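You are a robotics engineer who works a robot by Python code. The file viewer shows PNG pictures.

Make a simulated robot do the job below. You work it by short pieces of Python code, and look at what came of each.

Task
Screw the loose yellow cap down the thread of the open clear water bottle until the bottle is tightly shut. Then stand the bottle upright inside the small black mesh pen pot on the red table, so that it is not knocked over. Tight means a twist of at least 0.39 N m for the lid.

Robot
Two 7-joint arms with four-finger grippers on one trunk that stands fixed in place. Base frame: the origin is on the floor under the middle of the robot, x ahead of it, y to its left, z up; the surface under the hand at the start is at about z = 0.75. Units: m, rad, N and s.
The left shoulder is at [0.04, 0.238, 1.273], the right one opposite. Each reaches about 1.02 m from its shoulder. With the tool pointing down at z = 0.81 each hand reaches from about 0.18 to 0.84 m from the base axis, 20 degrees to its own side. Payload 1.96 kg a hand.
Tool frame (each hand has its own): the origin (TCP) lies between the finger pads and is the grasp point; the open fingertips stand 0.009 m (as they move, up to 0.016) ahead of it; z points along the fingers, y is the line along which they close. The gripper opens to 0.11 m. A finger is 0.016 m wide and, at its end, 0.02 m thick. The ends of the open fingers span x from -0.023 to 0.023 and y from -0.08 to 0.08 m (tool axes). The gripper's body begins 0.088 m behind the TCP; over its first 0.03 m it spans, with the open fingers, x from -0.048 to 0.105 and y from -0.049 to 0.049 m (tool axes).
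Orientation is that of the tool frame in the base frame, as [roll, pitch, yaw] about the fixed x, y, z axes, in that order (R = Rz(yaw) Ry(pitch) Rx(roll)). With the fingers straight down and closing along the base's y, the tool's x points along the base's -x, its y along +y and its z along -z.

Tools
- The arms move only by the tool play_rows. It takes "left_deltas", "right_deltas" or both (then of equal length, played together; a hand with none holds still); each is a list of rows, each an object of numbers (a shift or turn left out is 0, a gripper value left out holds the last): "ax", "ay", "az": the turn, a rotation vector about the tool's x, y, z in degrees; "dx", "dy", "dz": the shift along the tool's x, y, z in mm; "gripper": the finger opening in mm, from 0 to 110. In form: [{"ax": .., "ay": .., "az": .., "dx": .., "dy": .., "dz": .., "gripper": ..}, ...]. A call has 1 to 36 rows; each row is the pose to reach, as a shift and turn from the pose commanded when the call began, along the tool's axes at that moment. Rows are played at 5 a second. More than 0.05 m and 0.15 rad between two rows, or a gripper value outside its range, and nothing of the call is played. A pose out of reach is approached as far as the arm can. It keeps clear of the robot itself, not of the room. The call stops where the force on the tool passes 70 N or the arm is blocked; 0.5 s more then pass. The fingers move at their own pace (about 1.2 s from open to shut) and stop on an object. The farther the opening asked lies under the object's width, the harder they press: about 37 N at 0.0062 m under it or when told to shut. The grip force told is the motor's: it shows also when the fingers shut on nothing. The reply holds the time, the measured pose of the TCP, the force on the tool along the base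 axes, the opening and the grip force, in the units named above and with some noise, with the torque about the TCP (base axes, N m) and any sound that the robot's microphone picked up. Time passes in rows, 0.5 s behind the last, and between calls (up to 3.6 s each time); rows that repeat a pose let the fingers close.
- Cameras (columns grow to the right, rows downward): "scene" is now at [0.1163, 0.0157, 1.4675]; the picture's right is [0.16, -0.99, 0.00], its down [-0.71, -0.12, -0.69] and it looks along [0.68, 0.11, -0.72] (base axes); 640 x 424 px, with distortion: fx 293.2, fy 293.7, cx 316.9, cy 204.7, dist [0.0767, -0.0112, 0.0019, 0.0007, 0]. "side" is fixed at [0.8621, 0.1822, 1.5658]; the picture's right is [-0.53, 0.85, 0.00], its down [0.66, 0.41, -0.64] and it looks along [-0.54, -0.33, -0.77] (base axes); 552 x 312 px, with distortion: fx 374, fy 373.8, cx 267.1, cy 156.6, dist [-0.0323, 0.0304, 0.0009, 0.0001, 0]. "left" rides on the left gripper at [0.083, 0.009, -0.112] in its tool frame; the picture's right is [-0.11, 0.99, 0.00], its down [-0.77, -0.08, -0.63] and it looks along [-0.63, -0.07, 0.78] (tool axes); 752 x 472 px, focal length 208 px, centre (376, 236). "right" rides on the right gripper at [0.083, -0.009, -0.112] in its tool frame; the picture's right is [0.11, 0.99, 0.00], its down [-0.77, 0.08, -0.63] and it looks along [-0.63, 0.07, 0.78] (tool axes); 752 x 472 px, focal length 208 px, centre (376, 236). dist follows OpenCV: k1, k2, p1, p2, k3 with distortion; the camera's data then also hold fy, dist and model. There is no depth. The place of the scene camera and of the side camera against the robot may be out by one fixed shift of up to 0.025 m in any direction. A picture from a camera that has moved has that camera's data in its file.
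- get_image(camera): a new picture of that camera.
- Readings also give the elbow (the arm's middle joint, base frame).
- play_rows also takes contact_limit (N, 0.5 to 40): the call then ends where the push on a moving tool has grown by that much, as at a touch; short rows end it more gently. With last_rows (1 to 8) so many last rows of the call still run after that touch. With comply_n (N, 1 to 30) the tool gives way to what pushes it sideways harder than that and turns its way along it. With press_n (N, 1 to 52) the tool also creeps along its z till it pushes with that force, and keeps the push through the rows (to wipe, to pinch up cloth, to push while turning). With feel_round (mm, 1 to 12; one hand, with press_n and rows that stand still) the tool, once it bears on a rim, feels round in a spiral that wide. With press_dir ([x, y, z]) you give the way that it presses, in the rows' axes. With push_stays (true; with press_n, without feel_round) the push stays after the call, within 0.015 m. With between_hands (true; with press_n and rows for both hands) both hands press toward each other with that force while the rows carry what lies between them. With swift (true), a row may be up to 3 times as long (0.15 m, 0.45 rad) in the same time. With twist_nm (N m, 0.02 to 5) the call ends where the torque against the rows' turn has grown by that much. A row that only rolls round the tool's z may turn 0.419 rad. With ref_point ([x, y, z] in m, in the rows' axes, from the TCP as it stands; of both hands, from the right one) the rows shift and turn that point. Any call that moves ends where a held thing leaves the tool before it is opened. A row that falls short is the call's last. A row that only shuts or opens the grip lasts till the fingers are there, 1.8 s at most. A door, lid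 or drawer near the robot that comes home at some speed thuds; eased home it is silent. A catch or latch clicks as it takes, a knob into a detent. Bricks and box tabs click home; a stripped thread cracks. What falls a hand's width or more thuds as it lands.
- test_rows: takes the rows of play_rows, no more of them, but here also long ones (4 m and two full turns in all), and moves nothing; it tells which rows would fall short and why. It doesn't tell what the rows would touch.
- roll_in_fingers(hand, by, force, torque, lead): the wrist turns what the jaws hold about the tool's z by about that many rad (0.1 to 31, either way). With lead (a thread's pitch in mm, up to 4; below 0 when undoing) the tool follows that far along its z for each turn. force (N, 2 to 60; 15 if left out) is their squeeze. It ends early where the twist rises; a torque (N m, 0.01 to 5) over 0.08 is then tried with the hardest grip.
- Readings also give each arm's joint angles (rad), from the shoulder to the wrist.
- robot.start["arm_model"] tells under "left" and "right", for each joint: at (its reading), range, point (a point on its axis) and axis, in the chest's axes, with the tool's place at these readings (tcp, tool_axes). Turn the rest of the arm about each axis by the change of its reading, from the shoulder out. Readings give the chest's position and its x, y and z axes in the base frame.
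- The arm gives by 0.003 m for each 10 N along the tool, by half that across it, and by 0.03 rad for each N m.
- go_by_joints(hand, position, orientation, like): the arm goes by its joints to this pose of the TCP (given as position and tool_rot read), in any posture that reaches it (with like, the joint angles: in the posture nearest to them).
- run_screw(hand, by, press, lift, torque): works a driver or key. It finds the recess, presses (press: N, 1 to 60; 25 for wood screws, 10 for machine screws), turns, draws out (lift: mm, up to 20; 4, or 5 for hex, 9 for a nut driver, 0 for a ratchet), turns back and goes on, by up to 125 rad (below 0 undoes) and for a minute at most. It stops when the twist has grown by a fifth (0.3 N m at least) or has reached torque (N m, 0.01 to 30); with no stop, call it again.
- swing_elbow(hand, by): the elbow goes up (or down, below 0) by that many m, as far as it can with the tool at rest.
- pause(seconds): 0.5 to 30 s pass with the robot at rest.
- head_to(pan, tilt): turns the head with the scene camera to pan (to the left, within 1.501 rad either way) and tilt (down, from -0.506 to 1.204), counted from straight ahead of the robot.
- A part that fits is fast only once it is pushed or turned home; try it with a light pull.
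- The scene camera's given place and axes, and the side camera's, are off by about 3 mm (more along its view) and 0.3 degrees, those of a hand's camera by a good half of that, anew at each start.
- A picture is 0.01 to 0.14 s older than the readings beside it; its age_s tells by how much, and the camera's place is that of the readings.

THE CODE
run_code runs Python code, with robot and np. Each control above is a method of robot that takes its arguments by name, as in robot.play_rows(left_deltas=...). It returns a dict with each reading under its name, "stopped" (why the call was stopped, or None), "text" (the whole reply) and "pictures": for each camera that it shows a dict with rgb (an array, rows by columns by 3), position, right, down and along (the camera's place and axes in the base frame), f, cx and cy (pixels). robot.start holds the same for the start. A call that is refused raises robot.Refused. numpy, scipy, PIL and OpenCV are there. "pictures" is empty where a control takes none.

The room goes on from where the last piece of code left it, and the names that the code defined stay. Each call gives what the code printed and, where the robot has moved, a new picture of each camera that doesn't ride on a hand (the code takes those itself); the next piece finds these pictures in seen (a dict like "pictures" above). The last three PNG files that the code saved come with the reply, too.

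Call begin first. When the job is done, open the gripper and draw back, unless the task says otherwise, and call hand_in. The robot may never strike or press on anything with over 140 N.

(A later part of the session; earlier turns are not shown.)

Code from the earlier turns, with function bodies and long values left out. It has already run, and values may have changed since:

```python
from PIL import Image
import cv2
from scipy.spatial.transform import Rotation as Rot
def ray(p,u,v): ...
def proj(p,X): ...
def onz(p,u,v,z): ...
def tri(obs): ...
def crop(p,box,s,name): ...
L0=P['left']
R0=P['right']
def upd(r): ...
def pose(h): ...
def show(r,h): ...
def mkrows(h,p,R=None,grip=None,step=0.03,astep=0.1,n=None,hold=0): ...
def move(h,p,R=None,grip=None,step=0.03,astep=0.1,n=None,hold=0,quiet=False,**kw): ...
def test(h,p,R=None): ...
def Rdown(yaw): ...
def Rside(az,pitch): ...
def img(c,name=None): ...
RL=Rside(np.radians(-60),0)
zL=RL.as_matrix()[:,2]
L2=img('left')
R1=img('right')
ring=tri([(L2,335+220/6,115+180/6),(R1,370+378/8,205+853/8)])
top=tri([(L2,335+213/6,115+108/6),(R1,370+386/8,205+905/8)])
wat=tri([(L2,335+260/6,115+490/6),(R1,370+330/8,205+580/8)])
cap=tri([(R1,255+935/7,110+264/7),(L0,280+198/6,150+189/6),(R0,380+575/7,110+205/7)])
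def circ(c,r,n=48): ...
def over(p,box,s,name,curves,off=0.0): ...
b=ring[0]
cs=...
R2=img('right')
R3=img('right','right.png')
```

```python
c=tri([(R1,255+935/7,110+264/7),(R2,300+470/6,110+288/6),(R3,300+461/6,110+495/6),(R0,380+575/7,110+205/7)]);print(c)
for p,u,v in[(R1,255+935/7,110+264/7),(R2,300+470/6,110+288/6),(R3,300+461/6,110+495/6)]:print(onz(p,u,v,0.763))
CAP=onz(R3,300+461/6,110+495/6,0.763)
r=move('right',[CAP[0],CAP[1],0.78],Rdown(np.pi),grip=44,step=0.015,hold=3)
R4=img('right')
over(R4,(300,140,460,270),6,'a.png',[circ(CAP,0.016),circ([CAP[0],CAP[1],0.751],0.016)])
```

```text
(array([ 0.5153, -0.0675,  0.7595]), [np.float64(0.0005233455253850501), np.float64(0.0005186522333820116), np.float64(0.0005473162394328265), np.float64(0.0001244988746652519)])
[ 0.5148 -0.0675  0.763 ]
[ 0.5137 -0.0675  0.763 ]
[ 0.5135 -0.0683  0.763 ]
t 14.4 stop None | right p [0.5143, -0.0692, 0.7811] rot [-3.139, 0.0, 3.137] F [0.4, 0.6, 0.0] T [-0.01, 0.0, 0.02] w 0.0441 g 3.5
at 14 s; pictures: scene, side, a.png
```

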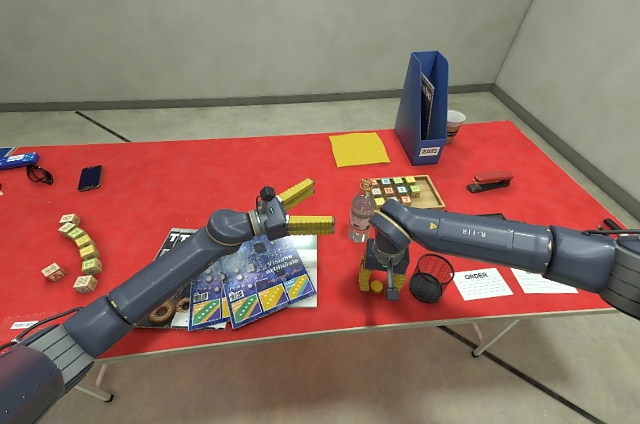

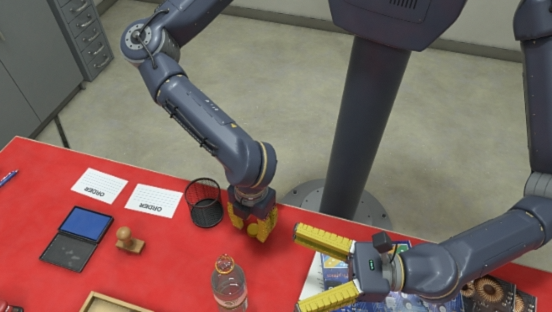

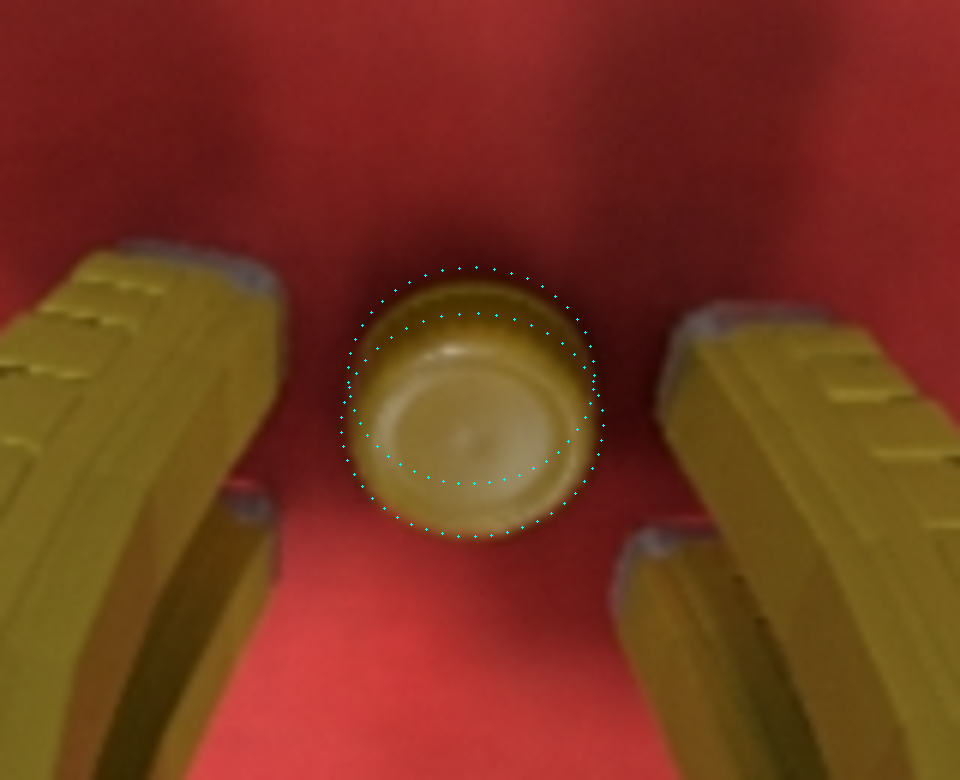

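```python
r=move('right',[0.5148,-0.0683,0.755],Rdown(np.pi),step=0.0012,contact_limit=3)
print(r['text'])
R5=img('right');crop(R5,(300,140,460,270),6,'a.png')
```

```text
t 17.8 stop stopped in row 14 (right hand): the force on the tool changed by as much as was asked; the commanded pose now lies on the row's line, as far along as the tool got | right p [0.5143, -0.0697, 0.7671] rot [3.135, 0.0, 3.136] F [0.2, -0.7, 0.7] T [-0.04, 0.01, 0.03] w 0.0441 g 3.3
time: 17.8
left_position: [0.6158, 0.0964, 0.93]
left_tool_rot: [-0.186, -1.564, 2.284]
left_ft_force: [-0.4, 0.2, -0.5]
left_torque: [0.02, 0.0, -0.01]
left_gripper_width: 0.1099
left_grasp_force: 0.3
left_joint angles: [0.374, 0.59, -0.641, 1.686, -1.15, 0.527, -1.555]
left_elbow: [0.2047, 0.4675, 0.9293]
right_position: [0.5143, -0.0697, 0.7671]
right_tool_rot: [3.135, 0.0, 3.136]
right_ft_force: [0.2, -0.7, 0.7]
right_torque: [-0.04, 0.01, 0.03]
right_gripper_width: 0.0441
right_grasp_force: 3.3
right_joint angles: [1.063, 0.421, -1.606, 1.693, -2.567, 1.665, -2.316]
right_elbow: [0.4064, -0.3878, 1.0675]
right joints allow a turn about the tool's z of: [5.585, -1.222]
chest position: [0.0001, 0.0006, 1.2731]
chest axes: [[1.0, 0.0, 0.0], [0.0, 1.0, 0.0], [0.0, 0.0, 1.0]]
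head pan, tilt: [0.161, 0.806]
stopped in row 14 (right hand): the force on the tool changed by as much as was asked; the commanded pose now lies on the row's line, as far along as the tool got
at 18 s; pictures: scene, side, a.png
```

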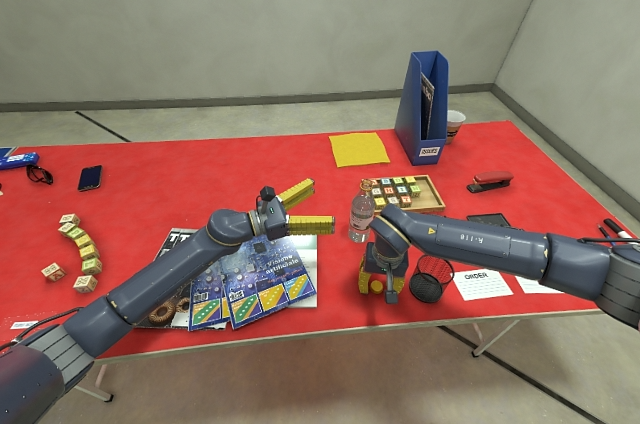

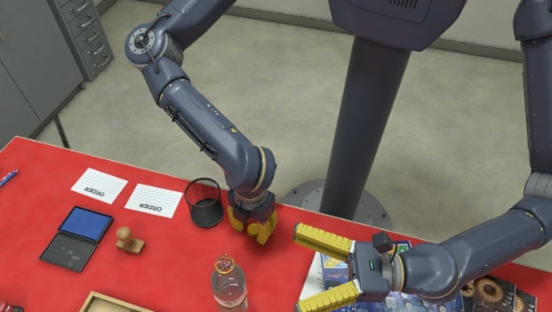

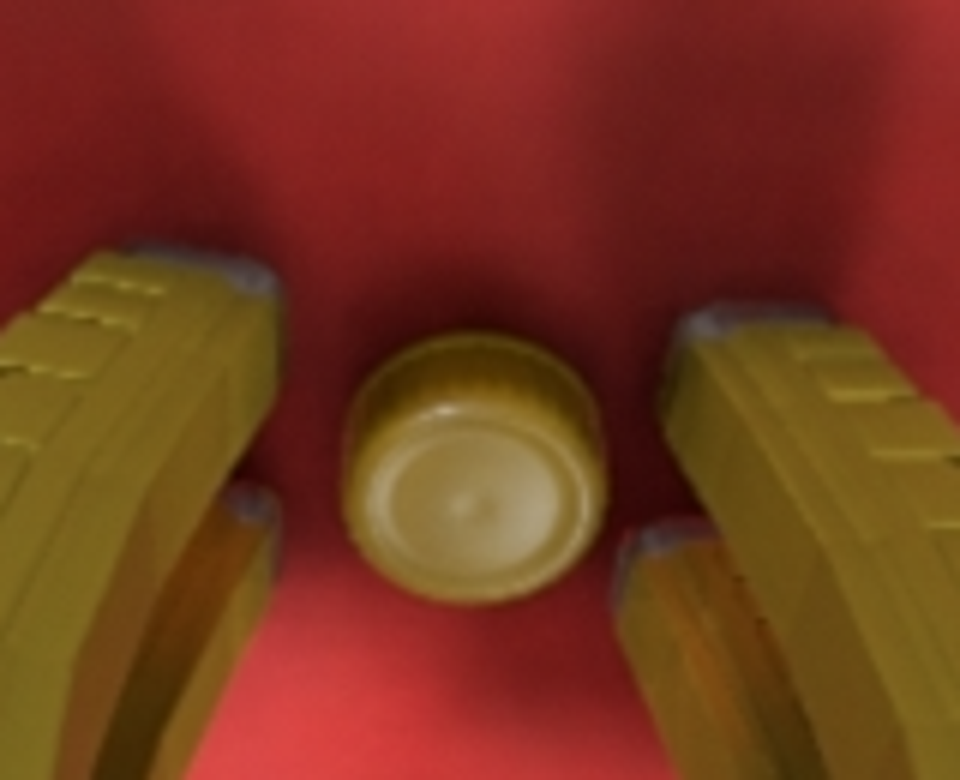

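```python
def rel(h,rows,quiet=False,**kw):
    r=upd(robot.play_rows(**{h+'_deltas':rows},**kw))
    if not quiet:show(r,h)
    return r
def grip(h,g,n=3): return rel(h,[{'gripper':g}]*n)
r=move('right',[0.5148,-0.0685,0.7688],Rdown(np.pi),hold=3)
for g in(36,31,27):
    r=grip('right',g)
R5=img('right');crop(R5,(300,140,460,270),6,'a.png')
```

```text
t 18.6 stop None | right p [0.514, -0.0687, 0.7685] rot [-3.14, 0.001, -3.14] F [0.2, -0.4, -1.5] T [0.01, -0.01, -0.01] w 0.0441 g 3.4
t 19.8 stop None | right p [0.514, -0.0686, 0.7685] rot [-3.14, 0.001, -3.14] F [0.2, -0.9, 0.0] T [-0.01, 0.01, -0.01] w 0.0364 g 2.9
t 21.3 stop None | right p [0.514, -0.0686, 0.7685] rot [-3.14, 0.001, -3.14] F [-0.1, 0.3, 0.1] T [-0.04, -0.02, 0.0] w 0.0323 g 5.4
t 22.3 stop None | right p [0.514, -0.0686, 0.7685] rot [-3.14, 0.001, -3.14] F [-0.7, -0.2, 0.5] T [-0.01, 0.04, 0.02] w 0.028 g 3.7
at 22 s; pictures: scene, side, a.png
```

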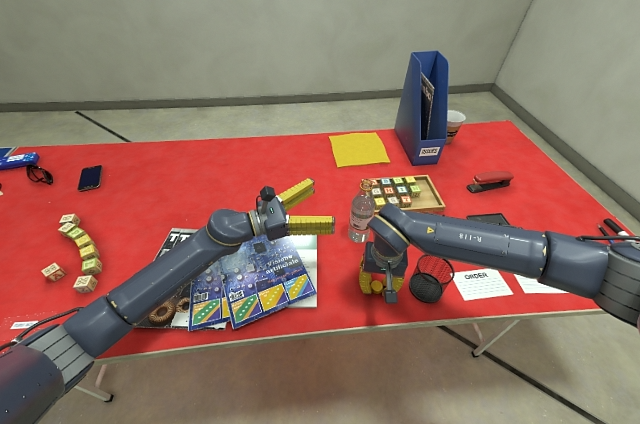

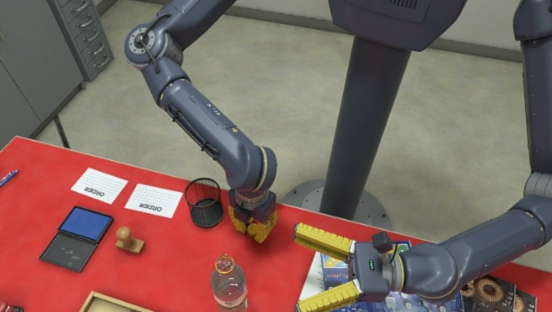

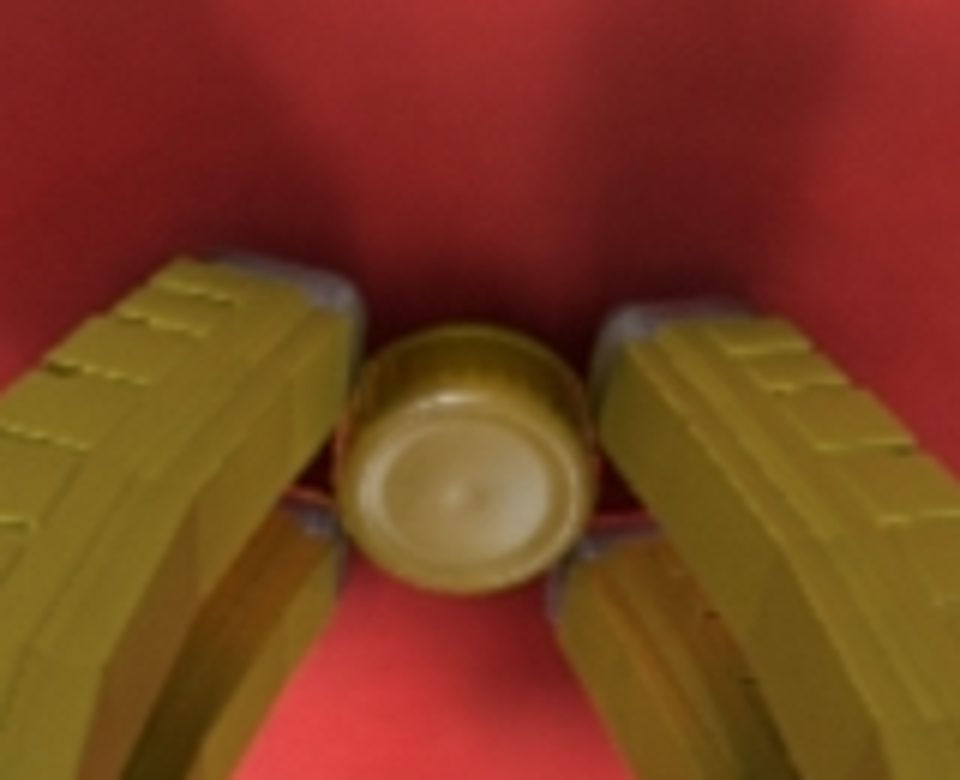

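```python
r=grip('right',23,4)
R5=img('right');crop(R5,(300,140,460,270),6,'a.png')
```

```text
t 23.7 stop None | right p [0.514, -0.0686, 0.7685] rot [-3.14, 0.001, -3.14] F [0.4, -0.4, 0.2] T [-0.03, -0.04, 0.0] w 0.0239 g 3.8
at 24 s; pictures: scene, side, a.png
```

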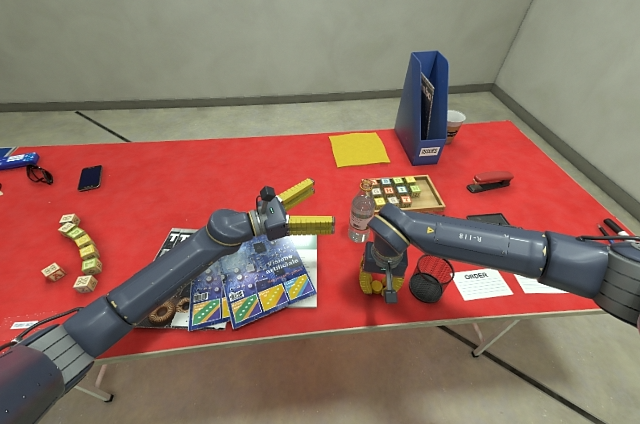

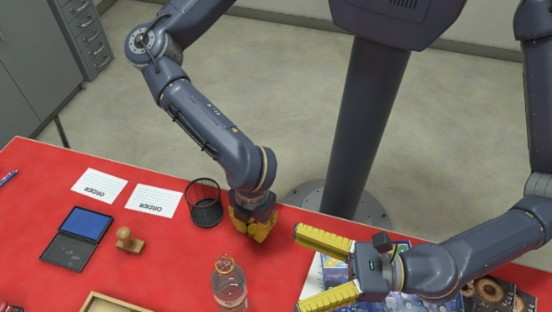

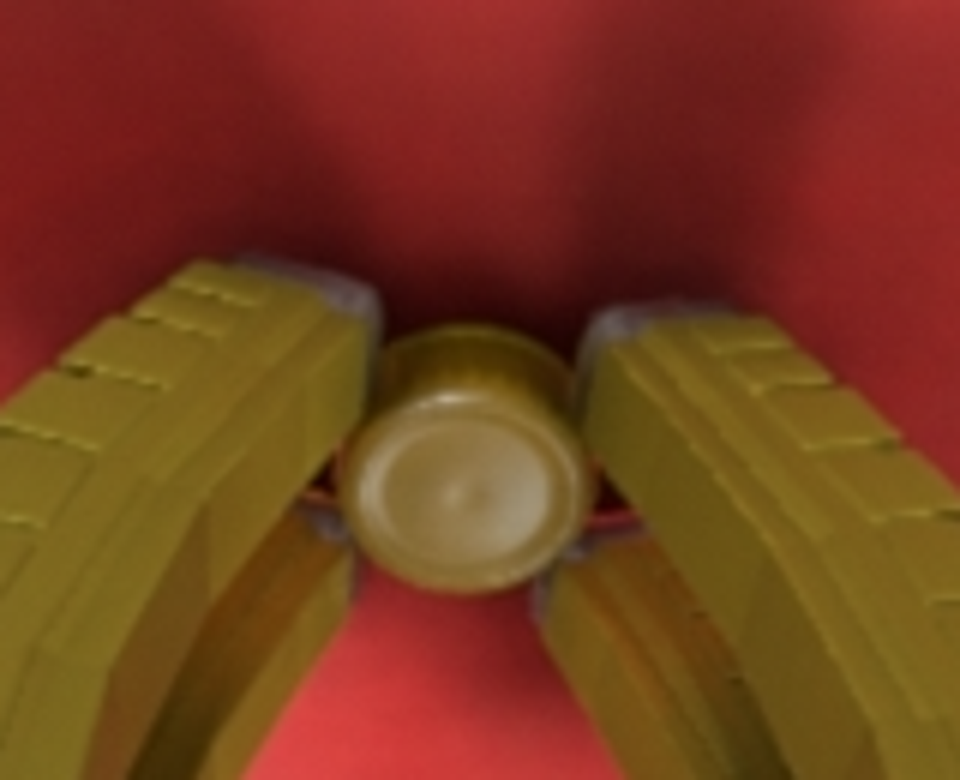

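```python
r=grip('right',19,4)
if r['right_grasp_force']<12: r=grip('right',15.5,4)
R5=img('right');crop(R5,(300,140,460,270),6,'a.png')
```

```text
t 24.9 stop None | right p [0.514, -0.0687, 0.7686] rot [-3.14, 0.001, -3.14] F [0.5, 0.1, 0.3] T [0.01, 0.01, -0.03] w 0.0203 g 6.3
t 26.3 stop None | right p [0.514, -0.0686, 0.7688] rot [-3.14, 0.001, -3.14] F [0.8, -0.2, 0.0] T [0.0, 0.01, 0.03] w 0.0189 g 15.7
at 26 s; pictures: scene, side, a.png
```

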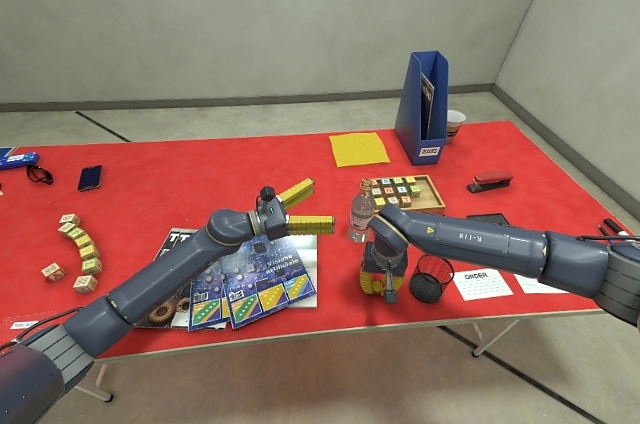

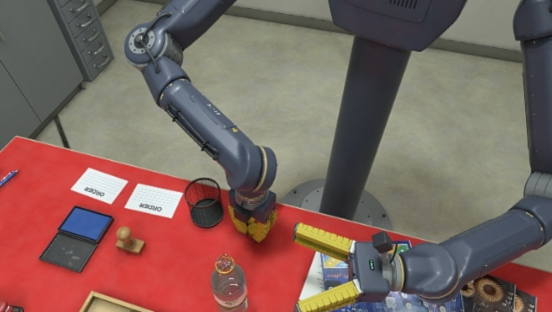

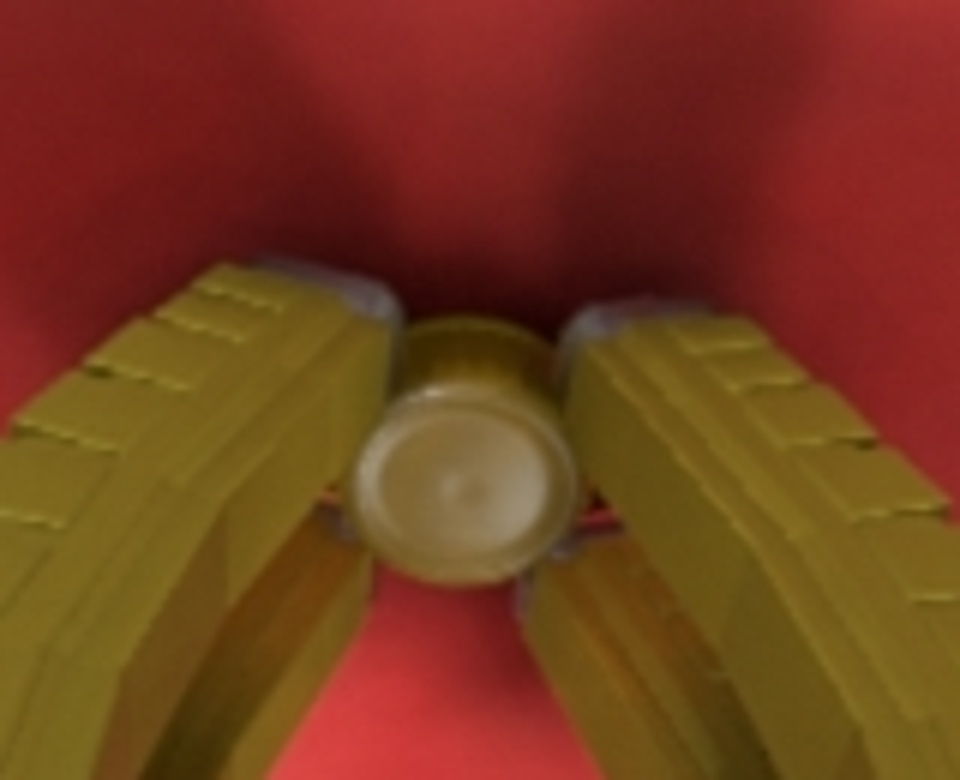

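```python
r=grip('right',12,4)
r=move('right',[0.514,-0.0686,0.80],Rdown(np.pi),step=0.01)
r=move('right',[0.54,-0.06,0.99],Rdown(np.pi),step=0.03,hold=2)
R6=img('right');crop(R6,(300,140,460,270),6,'a.png')
L3=img('left','left.png')
```

```text
t 27.7 stop None | right p [0.515, -0.0683, 0.7682] rot [-3.14, 0.001, 3.141] F [-0.9, -0.3, 2.7] T [0.02, 0.01, -0.03] w 0.0165 g 21.2
t 28.9 stop None | right p [0.5123, -0.0683, 0.8] rot [-3.14, 0.001, -3.14] F [0.6, 0.9, -0.1] T [-0.01, 0.0, -0.02] w 0.0165 g 21.7
t 30.3 stop stopped in row 5 (right hand): the held thing left the tool; the commanded pose is now the measured one | right p [0.5283, -0.0623, 0.8951] rot [-3.141, 0.007, -3.14] F [-0.2, 0.5, 1.2] T [-0.02, -0.02, -0.05] w 0.0118 g 5.2
at 30 s; pictures: scene, side, a.png, left.png
```

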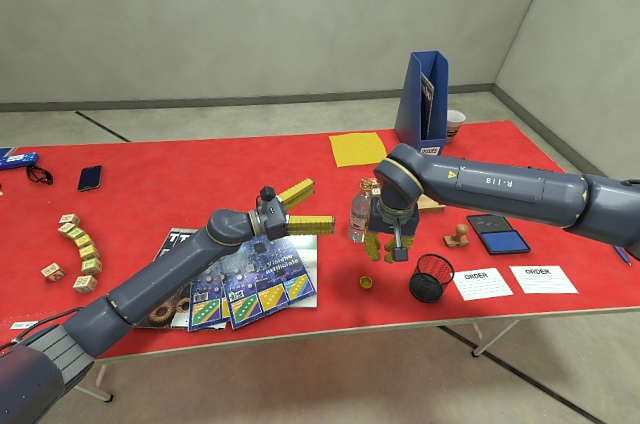

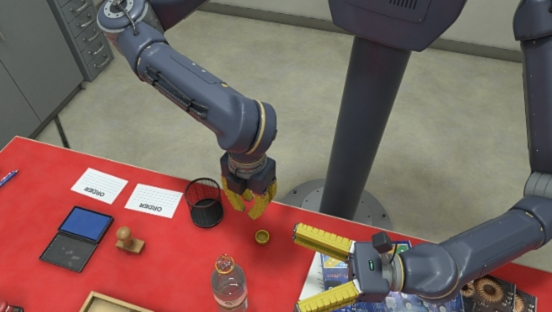

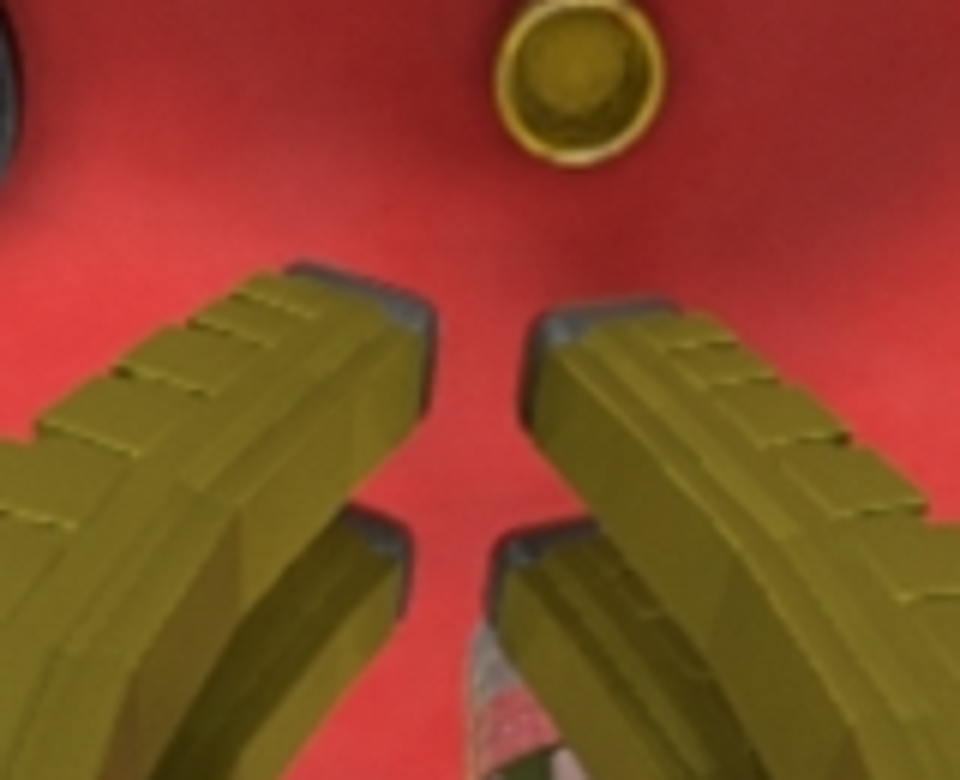

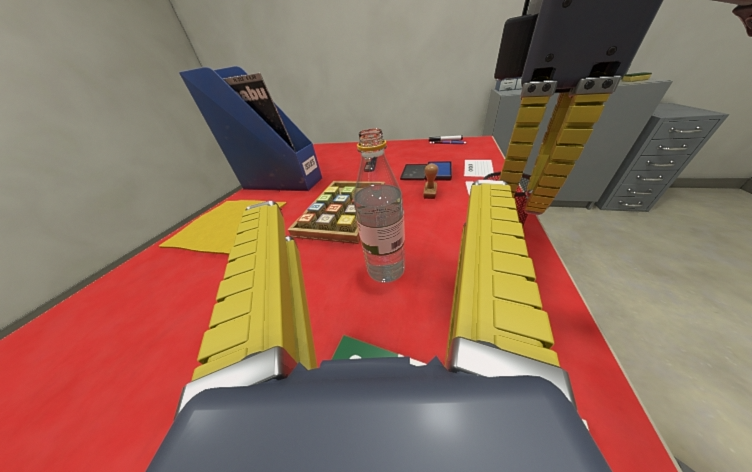

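```python
R6=img('right','right.png')
r=move('left',[0.54,0.13,1.03],RL,hold=1)
pl,Rl=pose('left')
tgt=pl+np.array([0,0,0.065])-0.01*zL
r=move('right',[0.50,-0.06,1.11],Rdown(np.radians(120)),grip=20)
r=move('right',tgt+[0,0,0.015],Rdown(np.radians(120)),step=0.02)
r=move('right',tgt,Rdown(np.radians(120)),step=0.02,hold=3)
L4=img('left','left.png')
```

```text
t 31.9 stop None | left p [0.5378, 0.1284, 1.0313] rot [-0.338, -1.566, 2.43] F [-0.5, 0.0, 0.1] T [-0.02, 0.02, 0.03] w 0.1099 g 0.6
t 34.6 stop None | right p [0.5016, -0.0594, 1.1085] rot [-3.14, 0.003, 2.094] F [0.2, 0.2, 0.0] T [-0.02, 0.03, 0.04] w 0.0218 g 4.3
t 37.0 stop None | right p [0.5305, 0.1372, 1.114] rot [-3.139, 0.001, 2.095] F [0.2, -0.8, 0.6] T [0.06, -0.03, -0.04] w 0.0218 g 4.3
t 37.8 stop None | right p [0.5328, 0.1386, 1.0948] rot [3.139, -0.005, 2.094] F [1.1, -0.4, -0.7] T [0.02, -0.02, -0.01] w 0.0218 g 4.0
at 38 s; pictures: scene, side, right.png, left.png
```

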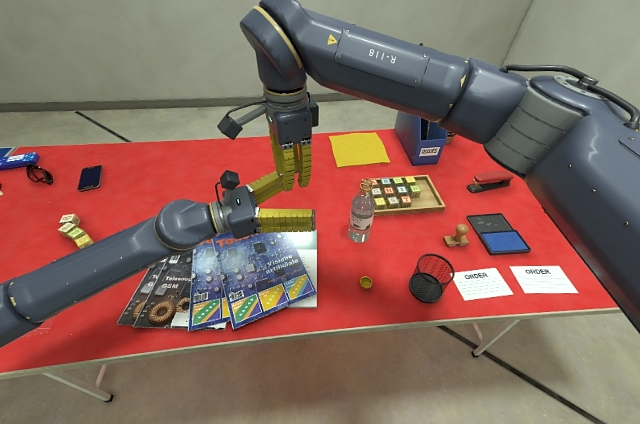

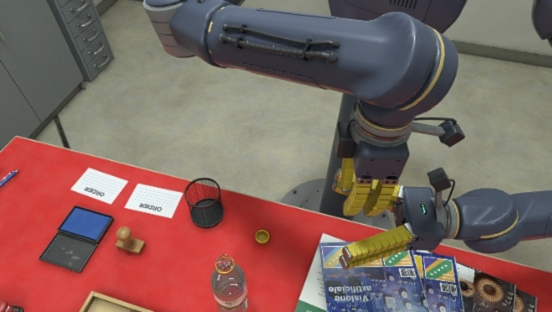

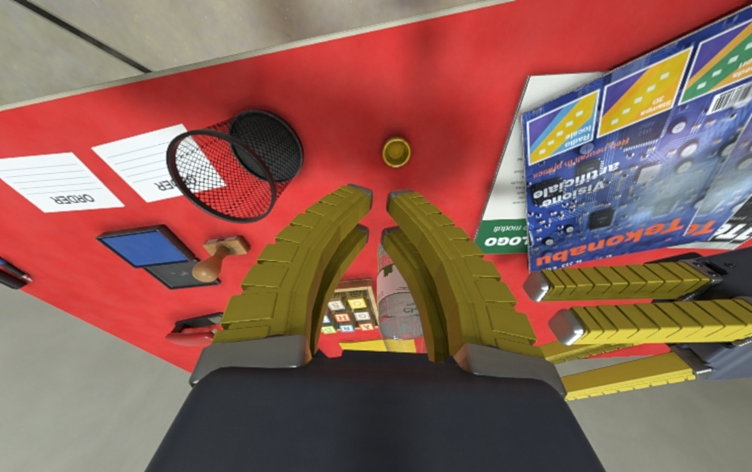

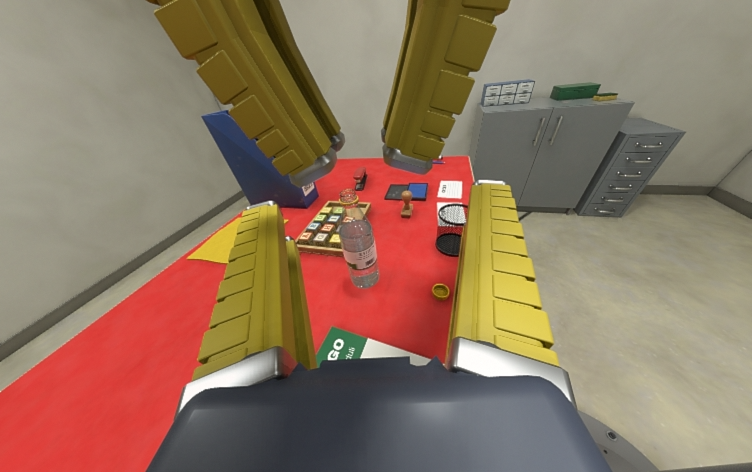

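```python
def rect(p,o,eu,ev,ur,vr,s=10,grid=5):
    # plane through o, axes eu (right), ev (down); ranges in mm
    U,V=np.meshgrid(np.arange(ur[0]*s,ur[1]*s)/s,np.arange(vr[0]*s,vr[1]*s)/s)
    X=o+U[...,None]*eu/1000+V[...,None]*ev/1000
    q=proj(p,X.reshape(-1,3)).reshape(U.shape+(2,)).astype(np.float32)-0.5
    im=cv2.remap(p['rgb'],q[...,0],q[...,1],cv2.INTER_CUBIC).copy()
    if grid:
        for u in range(ur[0],ur[1]+1):
            if u%grid==0:
                for v in range(vr[0],vr[1]+1):
                    if v%grid==0: cv2.circle(im,((u-ur[0])*s,(v-vr[0])*s),3 if (u==0 or v==0) else 1,(0,255,255),-1)
    return im
r=move('right',tgt+[0,0,0.025],Rdown(np.radians(120)),step=0.02,hold=3)
ims=[]
for g in(19,30):
    grip('right',g,4)
    p=img('left');pr,Rr=pose('right');M=Rr.as_matrix()
    ims.append(rect(p,pr+0.018*M[:,0],-M[:,1],M[:,2],(-50,50),(-20,25),10))
Image.fromarray(np.vstack(ims)).save('a.png')
```

```text
t 38.9 stop None | right p [0.5326, 0.1378, 1.1206] rot [-3.14, 0.002, 2.097] F [-0.7, 0.1, -0.1] T [-0.02, -0.01, 0.0] w 0.0218 g 4.8
t 40.1 stop None | right p [0.5326, 0.1378, 1.1205] rot [-3.14, 0.002, 2.097] F [0.2, 0.3, 0.5] T [-0.01, -0.02, 0.01] w 0.0203 g 4.3
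t 41.5 stop None | right p [0.5326, 0.1378, 1.1205] rot [-3.14, 0.002, 2.097] F [0.0, -0.3, 1.1] T [0.03, -0.03, 0.06] w 0.0313 g 3.6
at 42 s; pictures: scene, side, a.png
```

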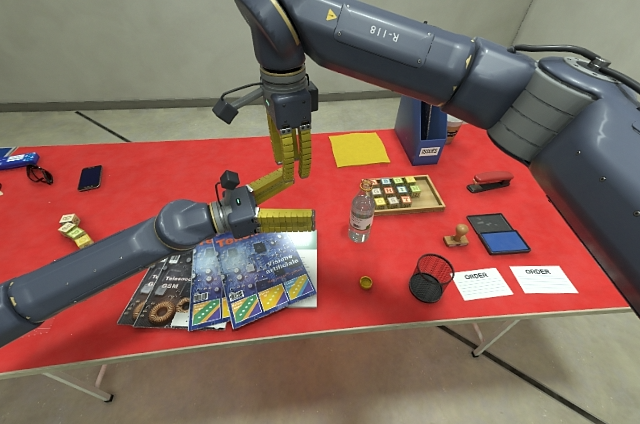

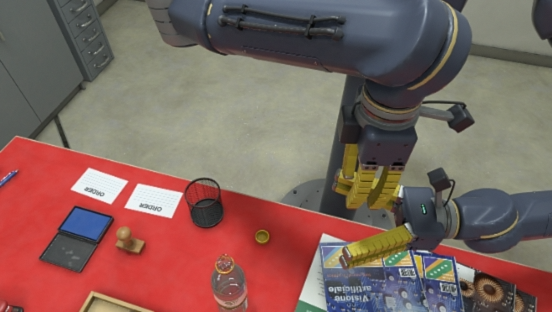

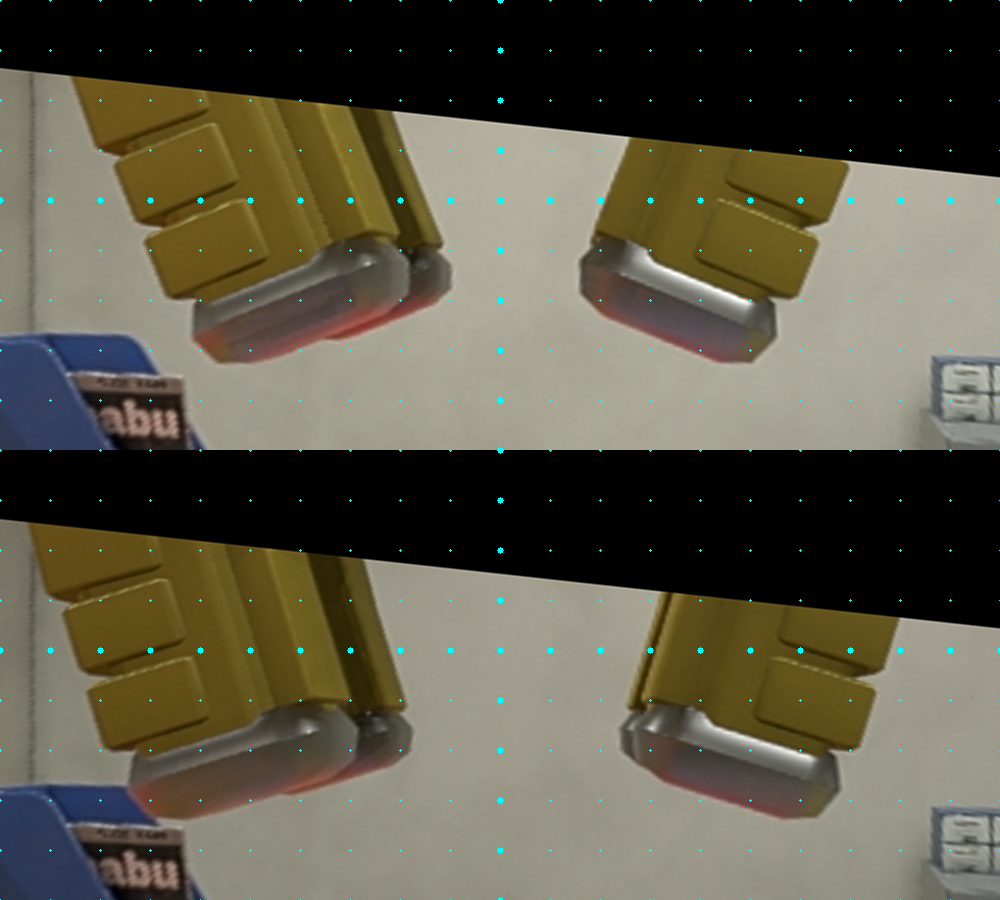

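```python
r=move('right',tgt+[0,0,0.02],Rdown(np.radians(210)),step=0.02,hold=3)
ims=[]
for g in(19,30):
    grip('right',g,4)
    p=img('left');pr,Rr=pose('right');M=Rr.as_matrix()
    sg=np.sign(M[:,1]@(p['position']-pr))
    ims.append(rect(p,pr+sg*(g/2000+0.016)*M[:,1],sg*M[:,0],M[:,2],(-50,50),(-20,25),10))
Image.fromarray(np.vstack(ims)).save('a.png');Image.fromarray(p['rgb']).save('left.png')
```

```text
t 45.4 stop None | right p [0.5325, 0.1362, 1.1165] rot [3.138, 0.005, -2.622] F [-0.2, -0.6, 0.1] T [-0.02, 0.0, 0.04] w 0.0313 g 4.1
t 46.8 stop None | right p [0.5325, 0.1362, 1.1166] rot [3.138, 0.005, -2.622] F [0.5, 0.4, -0.2] T [0.0, 0.02, 0.01] w 0.0205 g 4.8
t 48.2 stop None | right p [0.5325, 0.1362, 1.1166] rot [3.138, 0.005, -2.622] F [-0.4, -0.2, -0.5] T [0.03, 0.01, 0.0] w 0.031 g 3.3
at 48 s; pictures: scene, side, a.png, left.png
```

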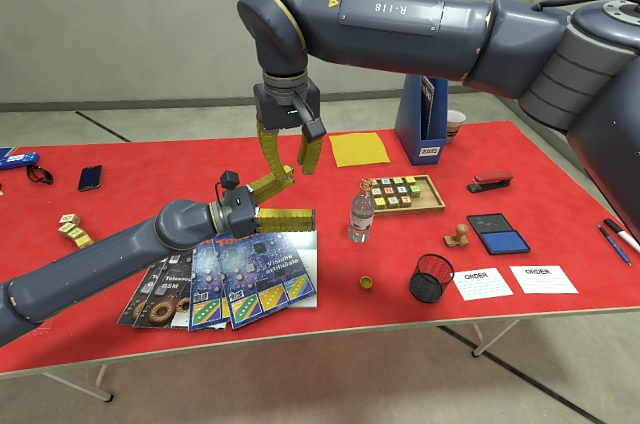

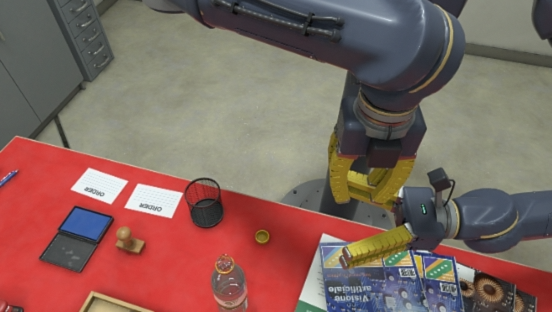

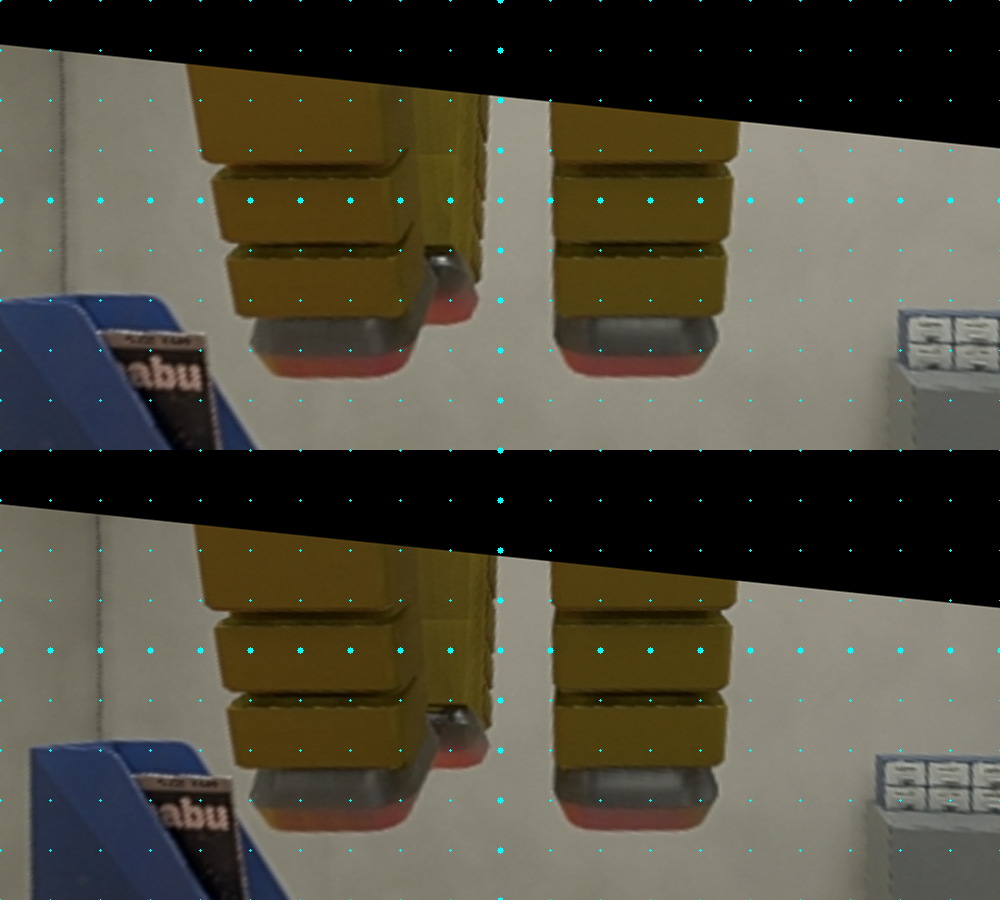

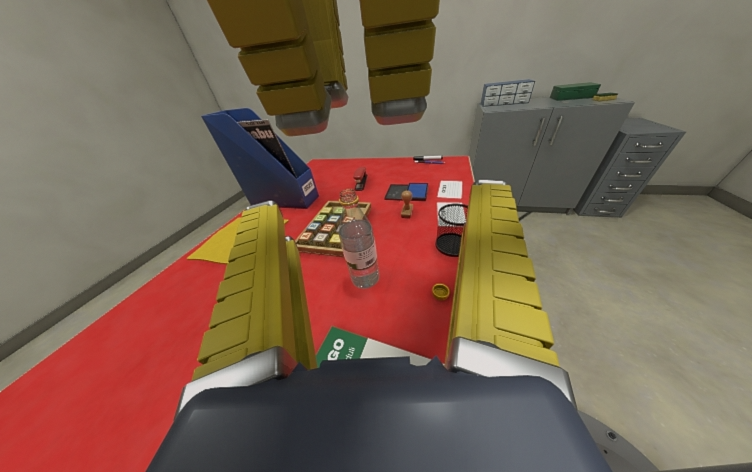

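```python
pr,_=pose('right')
r=move('right',pr+[0,0,0.02],step=0.02)
r=move('right',[0.52,-0.06,1.13],Rdown(np.pi),grip=50)
r=move('right',[0.52,-0.06,0.90],Rdown(np.pi),hold=3)
R7=img('right');L5=img('left')
r=move('right',[0.52,-0.045,0.82],Rdown(np.pi),step=0.02,hold=3)
R8=img('right')
crop(R7,(340,120,440,220),8,'a.png');crop(R8,(340,140,440,240),8,'b.png')
```

```text
t 49.0 stop None | right p [0.5337, 0.1359, 1.1347] rot [3.138, 0.005, -2.622] F [0.8, -0.4, -0.4] T [0.01, -0.04, -0.02] w 0.031 g 3.7
t 50.9 stop None | right p [0.5201, -0.0602, 1.1316] rot [-3.138, 0.001, -3.134] F [0.7, -0.4, -0.4] T [0.01, 0.05, 0.0] w 0.0505 g 2.9
t 53.1 stop None | right p [0.5189, -0.0587, 0.902] rot [3.142, -0.006, 3.139] F [-0.2, 0.2, 0.5] T [-0.04, -0.01, 0.06] w 0.0505 g 2.9
t 54.8 stop None | right p [0.5224, -0.0465, 0.8209] rot [3.141, 0.003, 3.138] F [-0.6, 0.6, 0.1] T [0.03, 0.06, 0.01] w 0.0505 g 3.2
at 55 s; pictures: scene, side, a.png, b.png
```

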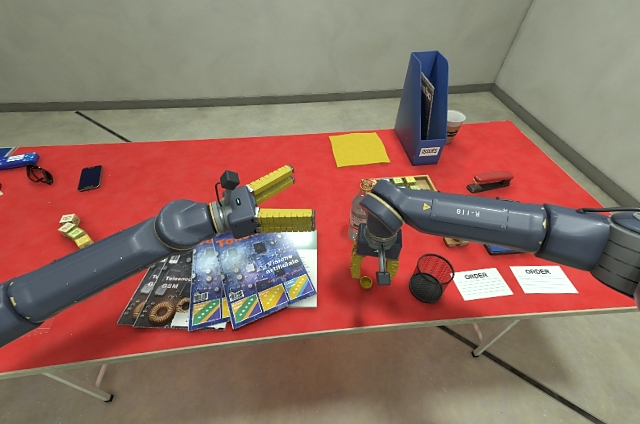

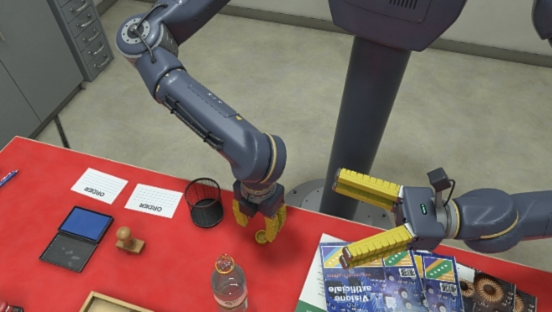

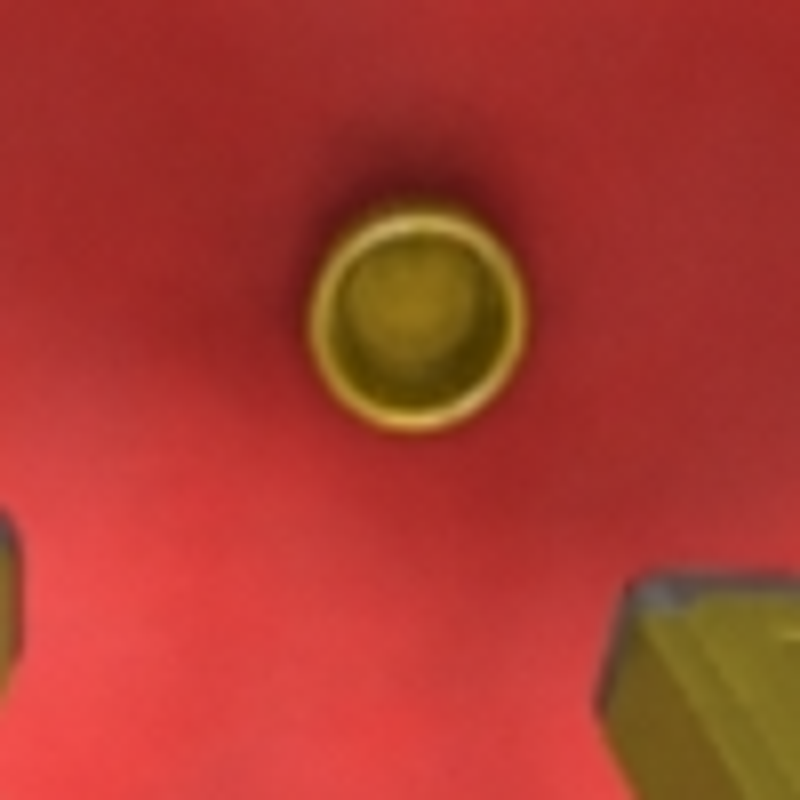

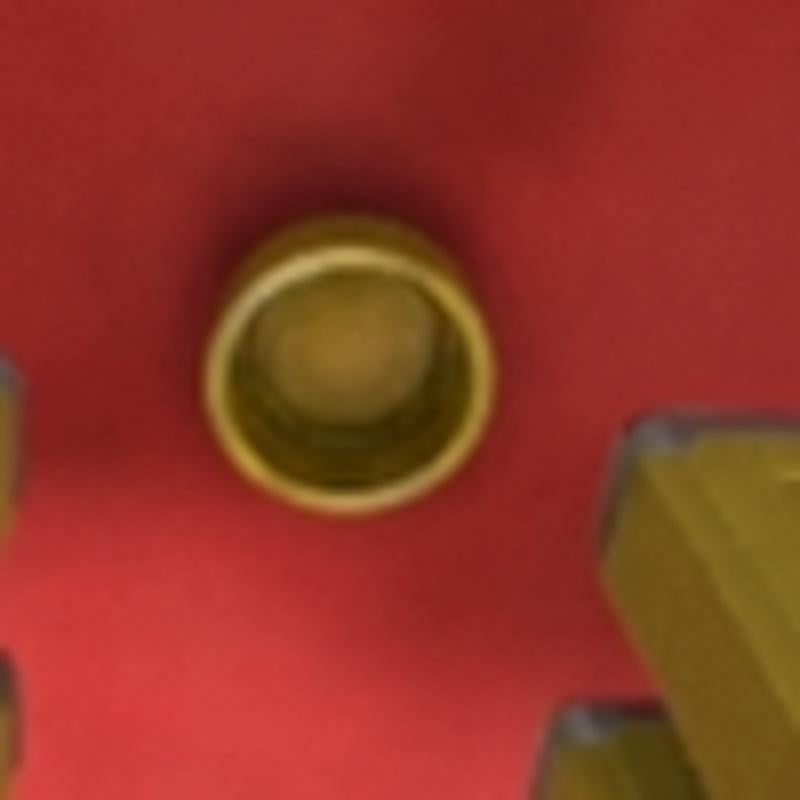

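```python
o7=(R7,340+417/8,120+322/8);o8=(R8,340+350/8,140+381/8)
print(tri([o7,o8]),onz(*o7,0.7625),onz(*o8,0.7625))
CAP=onz(*o8,0.7625)
over(R8,(340,140,440,240),8,'b.png',[circ(CAP,0.0152),circ([CAP[0],CAP[1],0.7505],0.0152)])
r=move('right',[0.50,-0.20,1.05],Rdown(np.pi),hold=1)
TH=np.radians(50)
for az in(-70,-90):
    RA=Rside(np.radians(az),np.pi/2-TH)
    test('left',[CAP[0],CAP[1],0.778],RA)
RA2=Rside(np.radians(-90),0)*Rot.from_rotvec([0,0,np.radians(-179)])
test('left',[0.53,0.08,0.93],RA2)
nA=np.array([-np.sin(TH),0,np.cos(TH)])
n=RA2.apply(nA);zB=-n;xB=np.array([-1.,0,0]);xB-=zB*(xB@zB);xB/=np.linalg.norm(xB)
RB=Rot.from_matrix(np.stack([xB,np.cross(zB,xB),zB],1));print(RB.as_matrix())
test('right',[0.53,0.05,0.96],RB)
```

```text
(array([ 0.5225, -0.0387,  0.7588]), [np.float64(0.0004164555070136838), np.float64(0.00041645550701369815)]) [ 0.5214 -0.0387  0.7625] [ 0.5206 -0.0395  0.7625]
t 57.3 stop None | right p [0.4972, -0.1986, 1.0503] rot [3.139, 0.004, 3.14] F [-0.9, -0.4, -0.4] T [0.0, 0.01, -0.01] w 0.0505 g 2.5
every row is in reach
every row is in reach
every row is in reach
[[-0.9999  0.      0.0134]
 [ 0.0086  0.766   0.6428]
 [-0.0102  0.6428 -0.7659]]
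every row is in reach
at 57 s; pictures: scene, side, b.png
```

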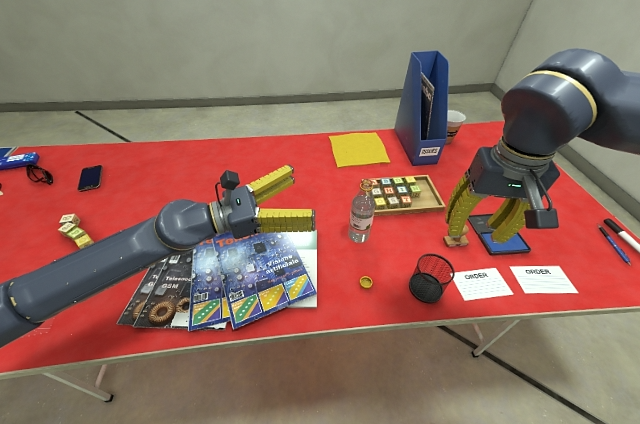

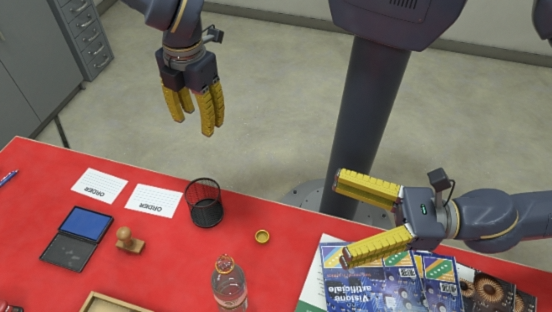

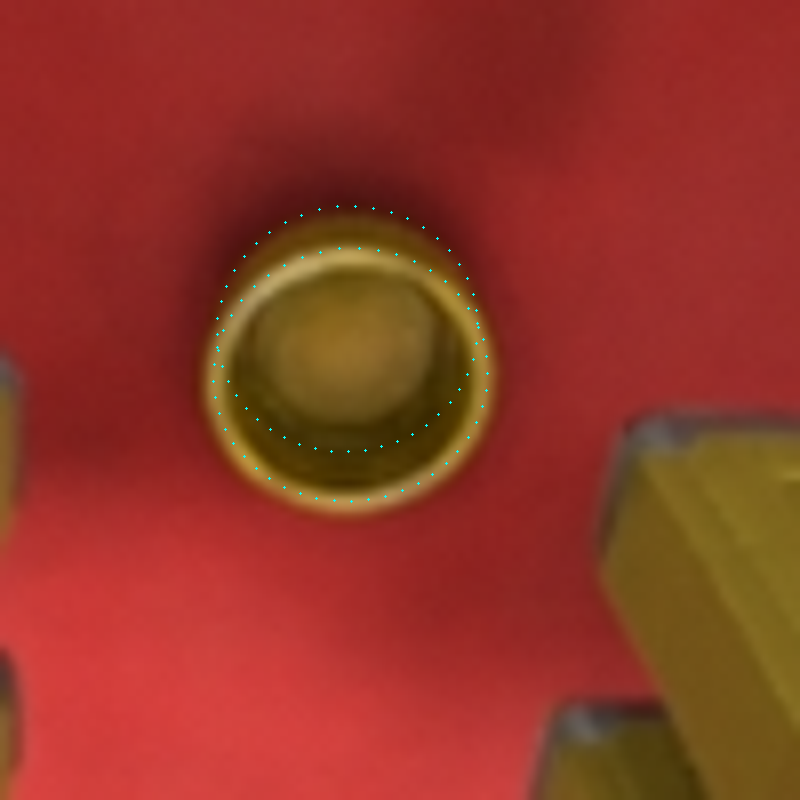

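```python
cA=np.array([-0.018,0,0.0075])
HP=np.array([0.53,0.07,0.93])
RH=Rside(np.radians(-90),0)
r=move('left',[0.53,0.10,1.0],RH,grip=30)
r=move('left',[0.53,0.10,1.0],RH*Rot.from_rotvec([0,0,-np.pi/2]),astep=0.14)
RA2=RH*Rot.from_rotvec([0,0,-np.pi])
r=move('left',[0.53,0.10,1.0],RA2,astep=0.14);print(r['left_joint angles'],r['left_elbow'])
r=move('left',HP,RA2,step=0.02,hold=2);print(r['left_joint angles'],r['left_elbow'])
def Bpose(gap,cA=cA,nA=nA):
    pl,Rl=pose('left');n=Rl.apply(nA);c=pl+Rl.apply(cA)
    zB=-n;xB=Rl.apply([0,1,0]);xB=xB*np.sign(-xB[0]);xB-=zB*(xB@zB);xB/=np.linalg.norm(xB)
    return c+n*gap,Rot.from_matrix(np.stack([xB,np.cross(zB,xB),zB],1))
pB,RB=Bpose(0.06)
r=move('right',pB,RB,grip=36,step=0.025,hold=2)
test('right',*Bpose(0.0105))
img('right','right.png');img('left','left.png')
```

```text
t 59.1 stop None | left p [0.5288, 0.1023, 0.9994] rot [1.244, -1.57, 0.33] F [0.1, -0.3, 0.2] T [-0.03, 0.01, -0.02] w 0.0316 g 3.4
t 61.9 stop None | left p [0.5311, 0.0994, 0.9996] rot [1.573, 0.005, -0.002] F [0.0, 0.6, 0.3] T [-0.01, 0.05, 0.0] w 0.0316 g 4.0
t 64.8 stop None | left p [0.5309, 0.1022, 1.0004] rot [2.91, 1.567, 1.338] F [1.2, 0.5, 0.0] T [-0.02, 0.02, -0.01] w 0.0316 g 4.1
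[0.913, 0.878, -1.342, 1.719, -0.449, 0.878, 1.018] [0.2874, 0.5569, 1.0902]
t 66.2 stop None | left p [0.5303, 0.0671, 0.9296] rot [0.551, 1.56, -1.017] F [0.2, 0.3, 0.1] T [0.01, 0.01, -0.02] w 0.0316 g 3.7
[0.812, 0.761, -1.339, 1.592, -0.464, 0.895, 0.897] [0.2969, 0.5207, 1.044]
t 68.8 stop None | right p [0.5297, 0.0223, 0.9909] rot [2.451, 0.001, -3.133] F [-0.3, 0.2, 0.1] T [-0.03, -0.01, 0.0] w 0.0364 g 3.8
every row is in reach
at 69 s; pictures: scene, side, right.png, left.png
```

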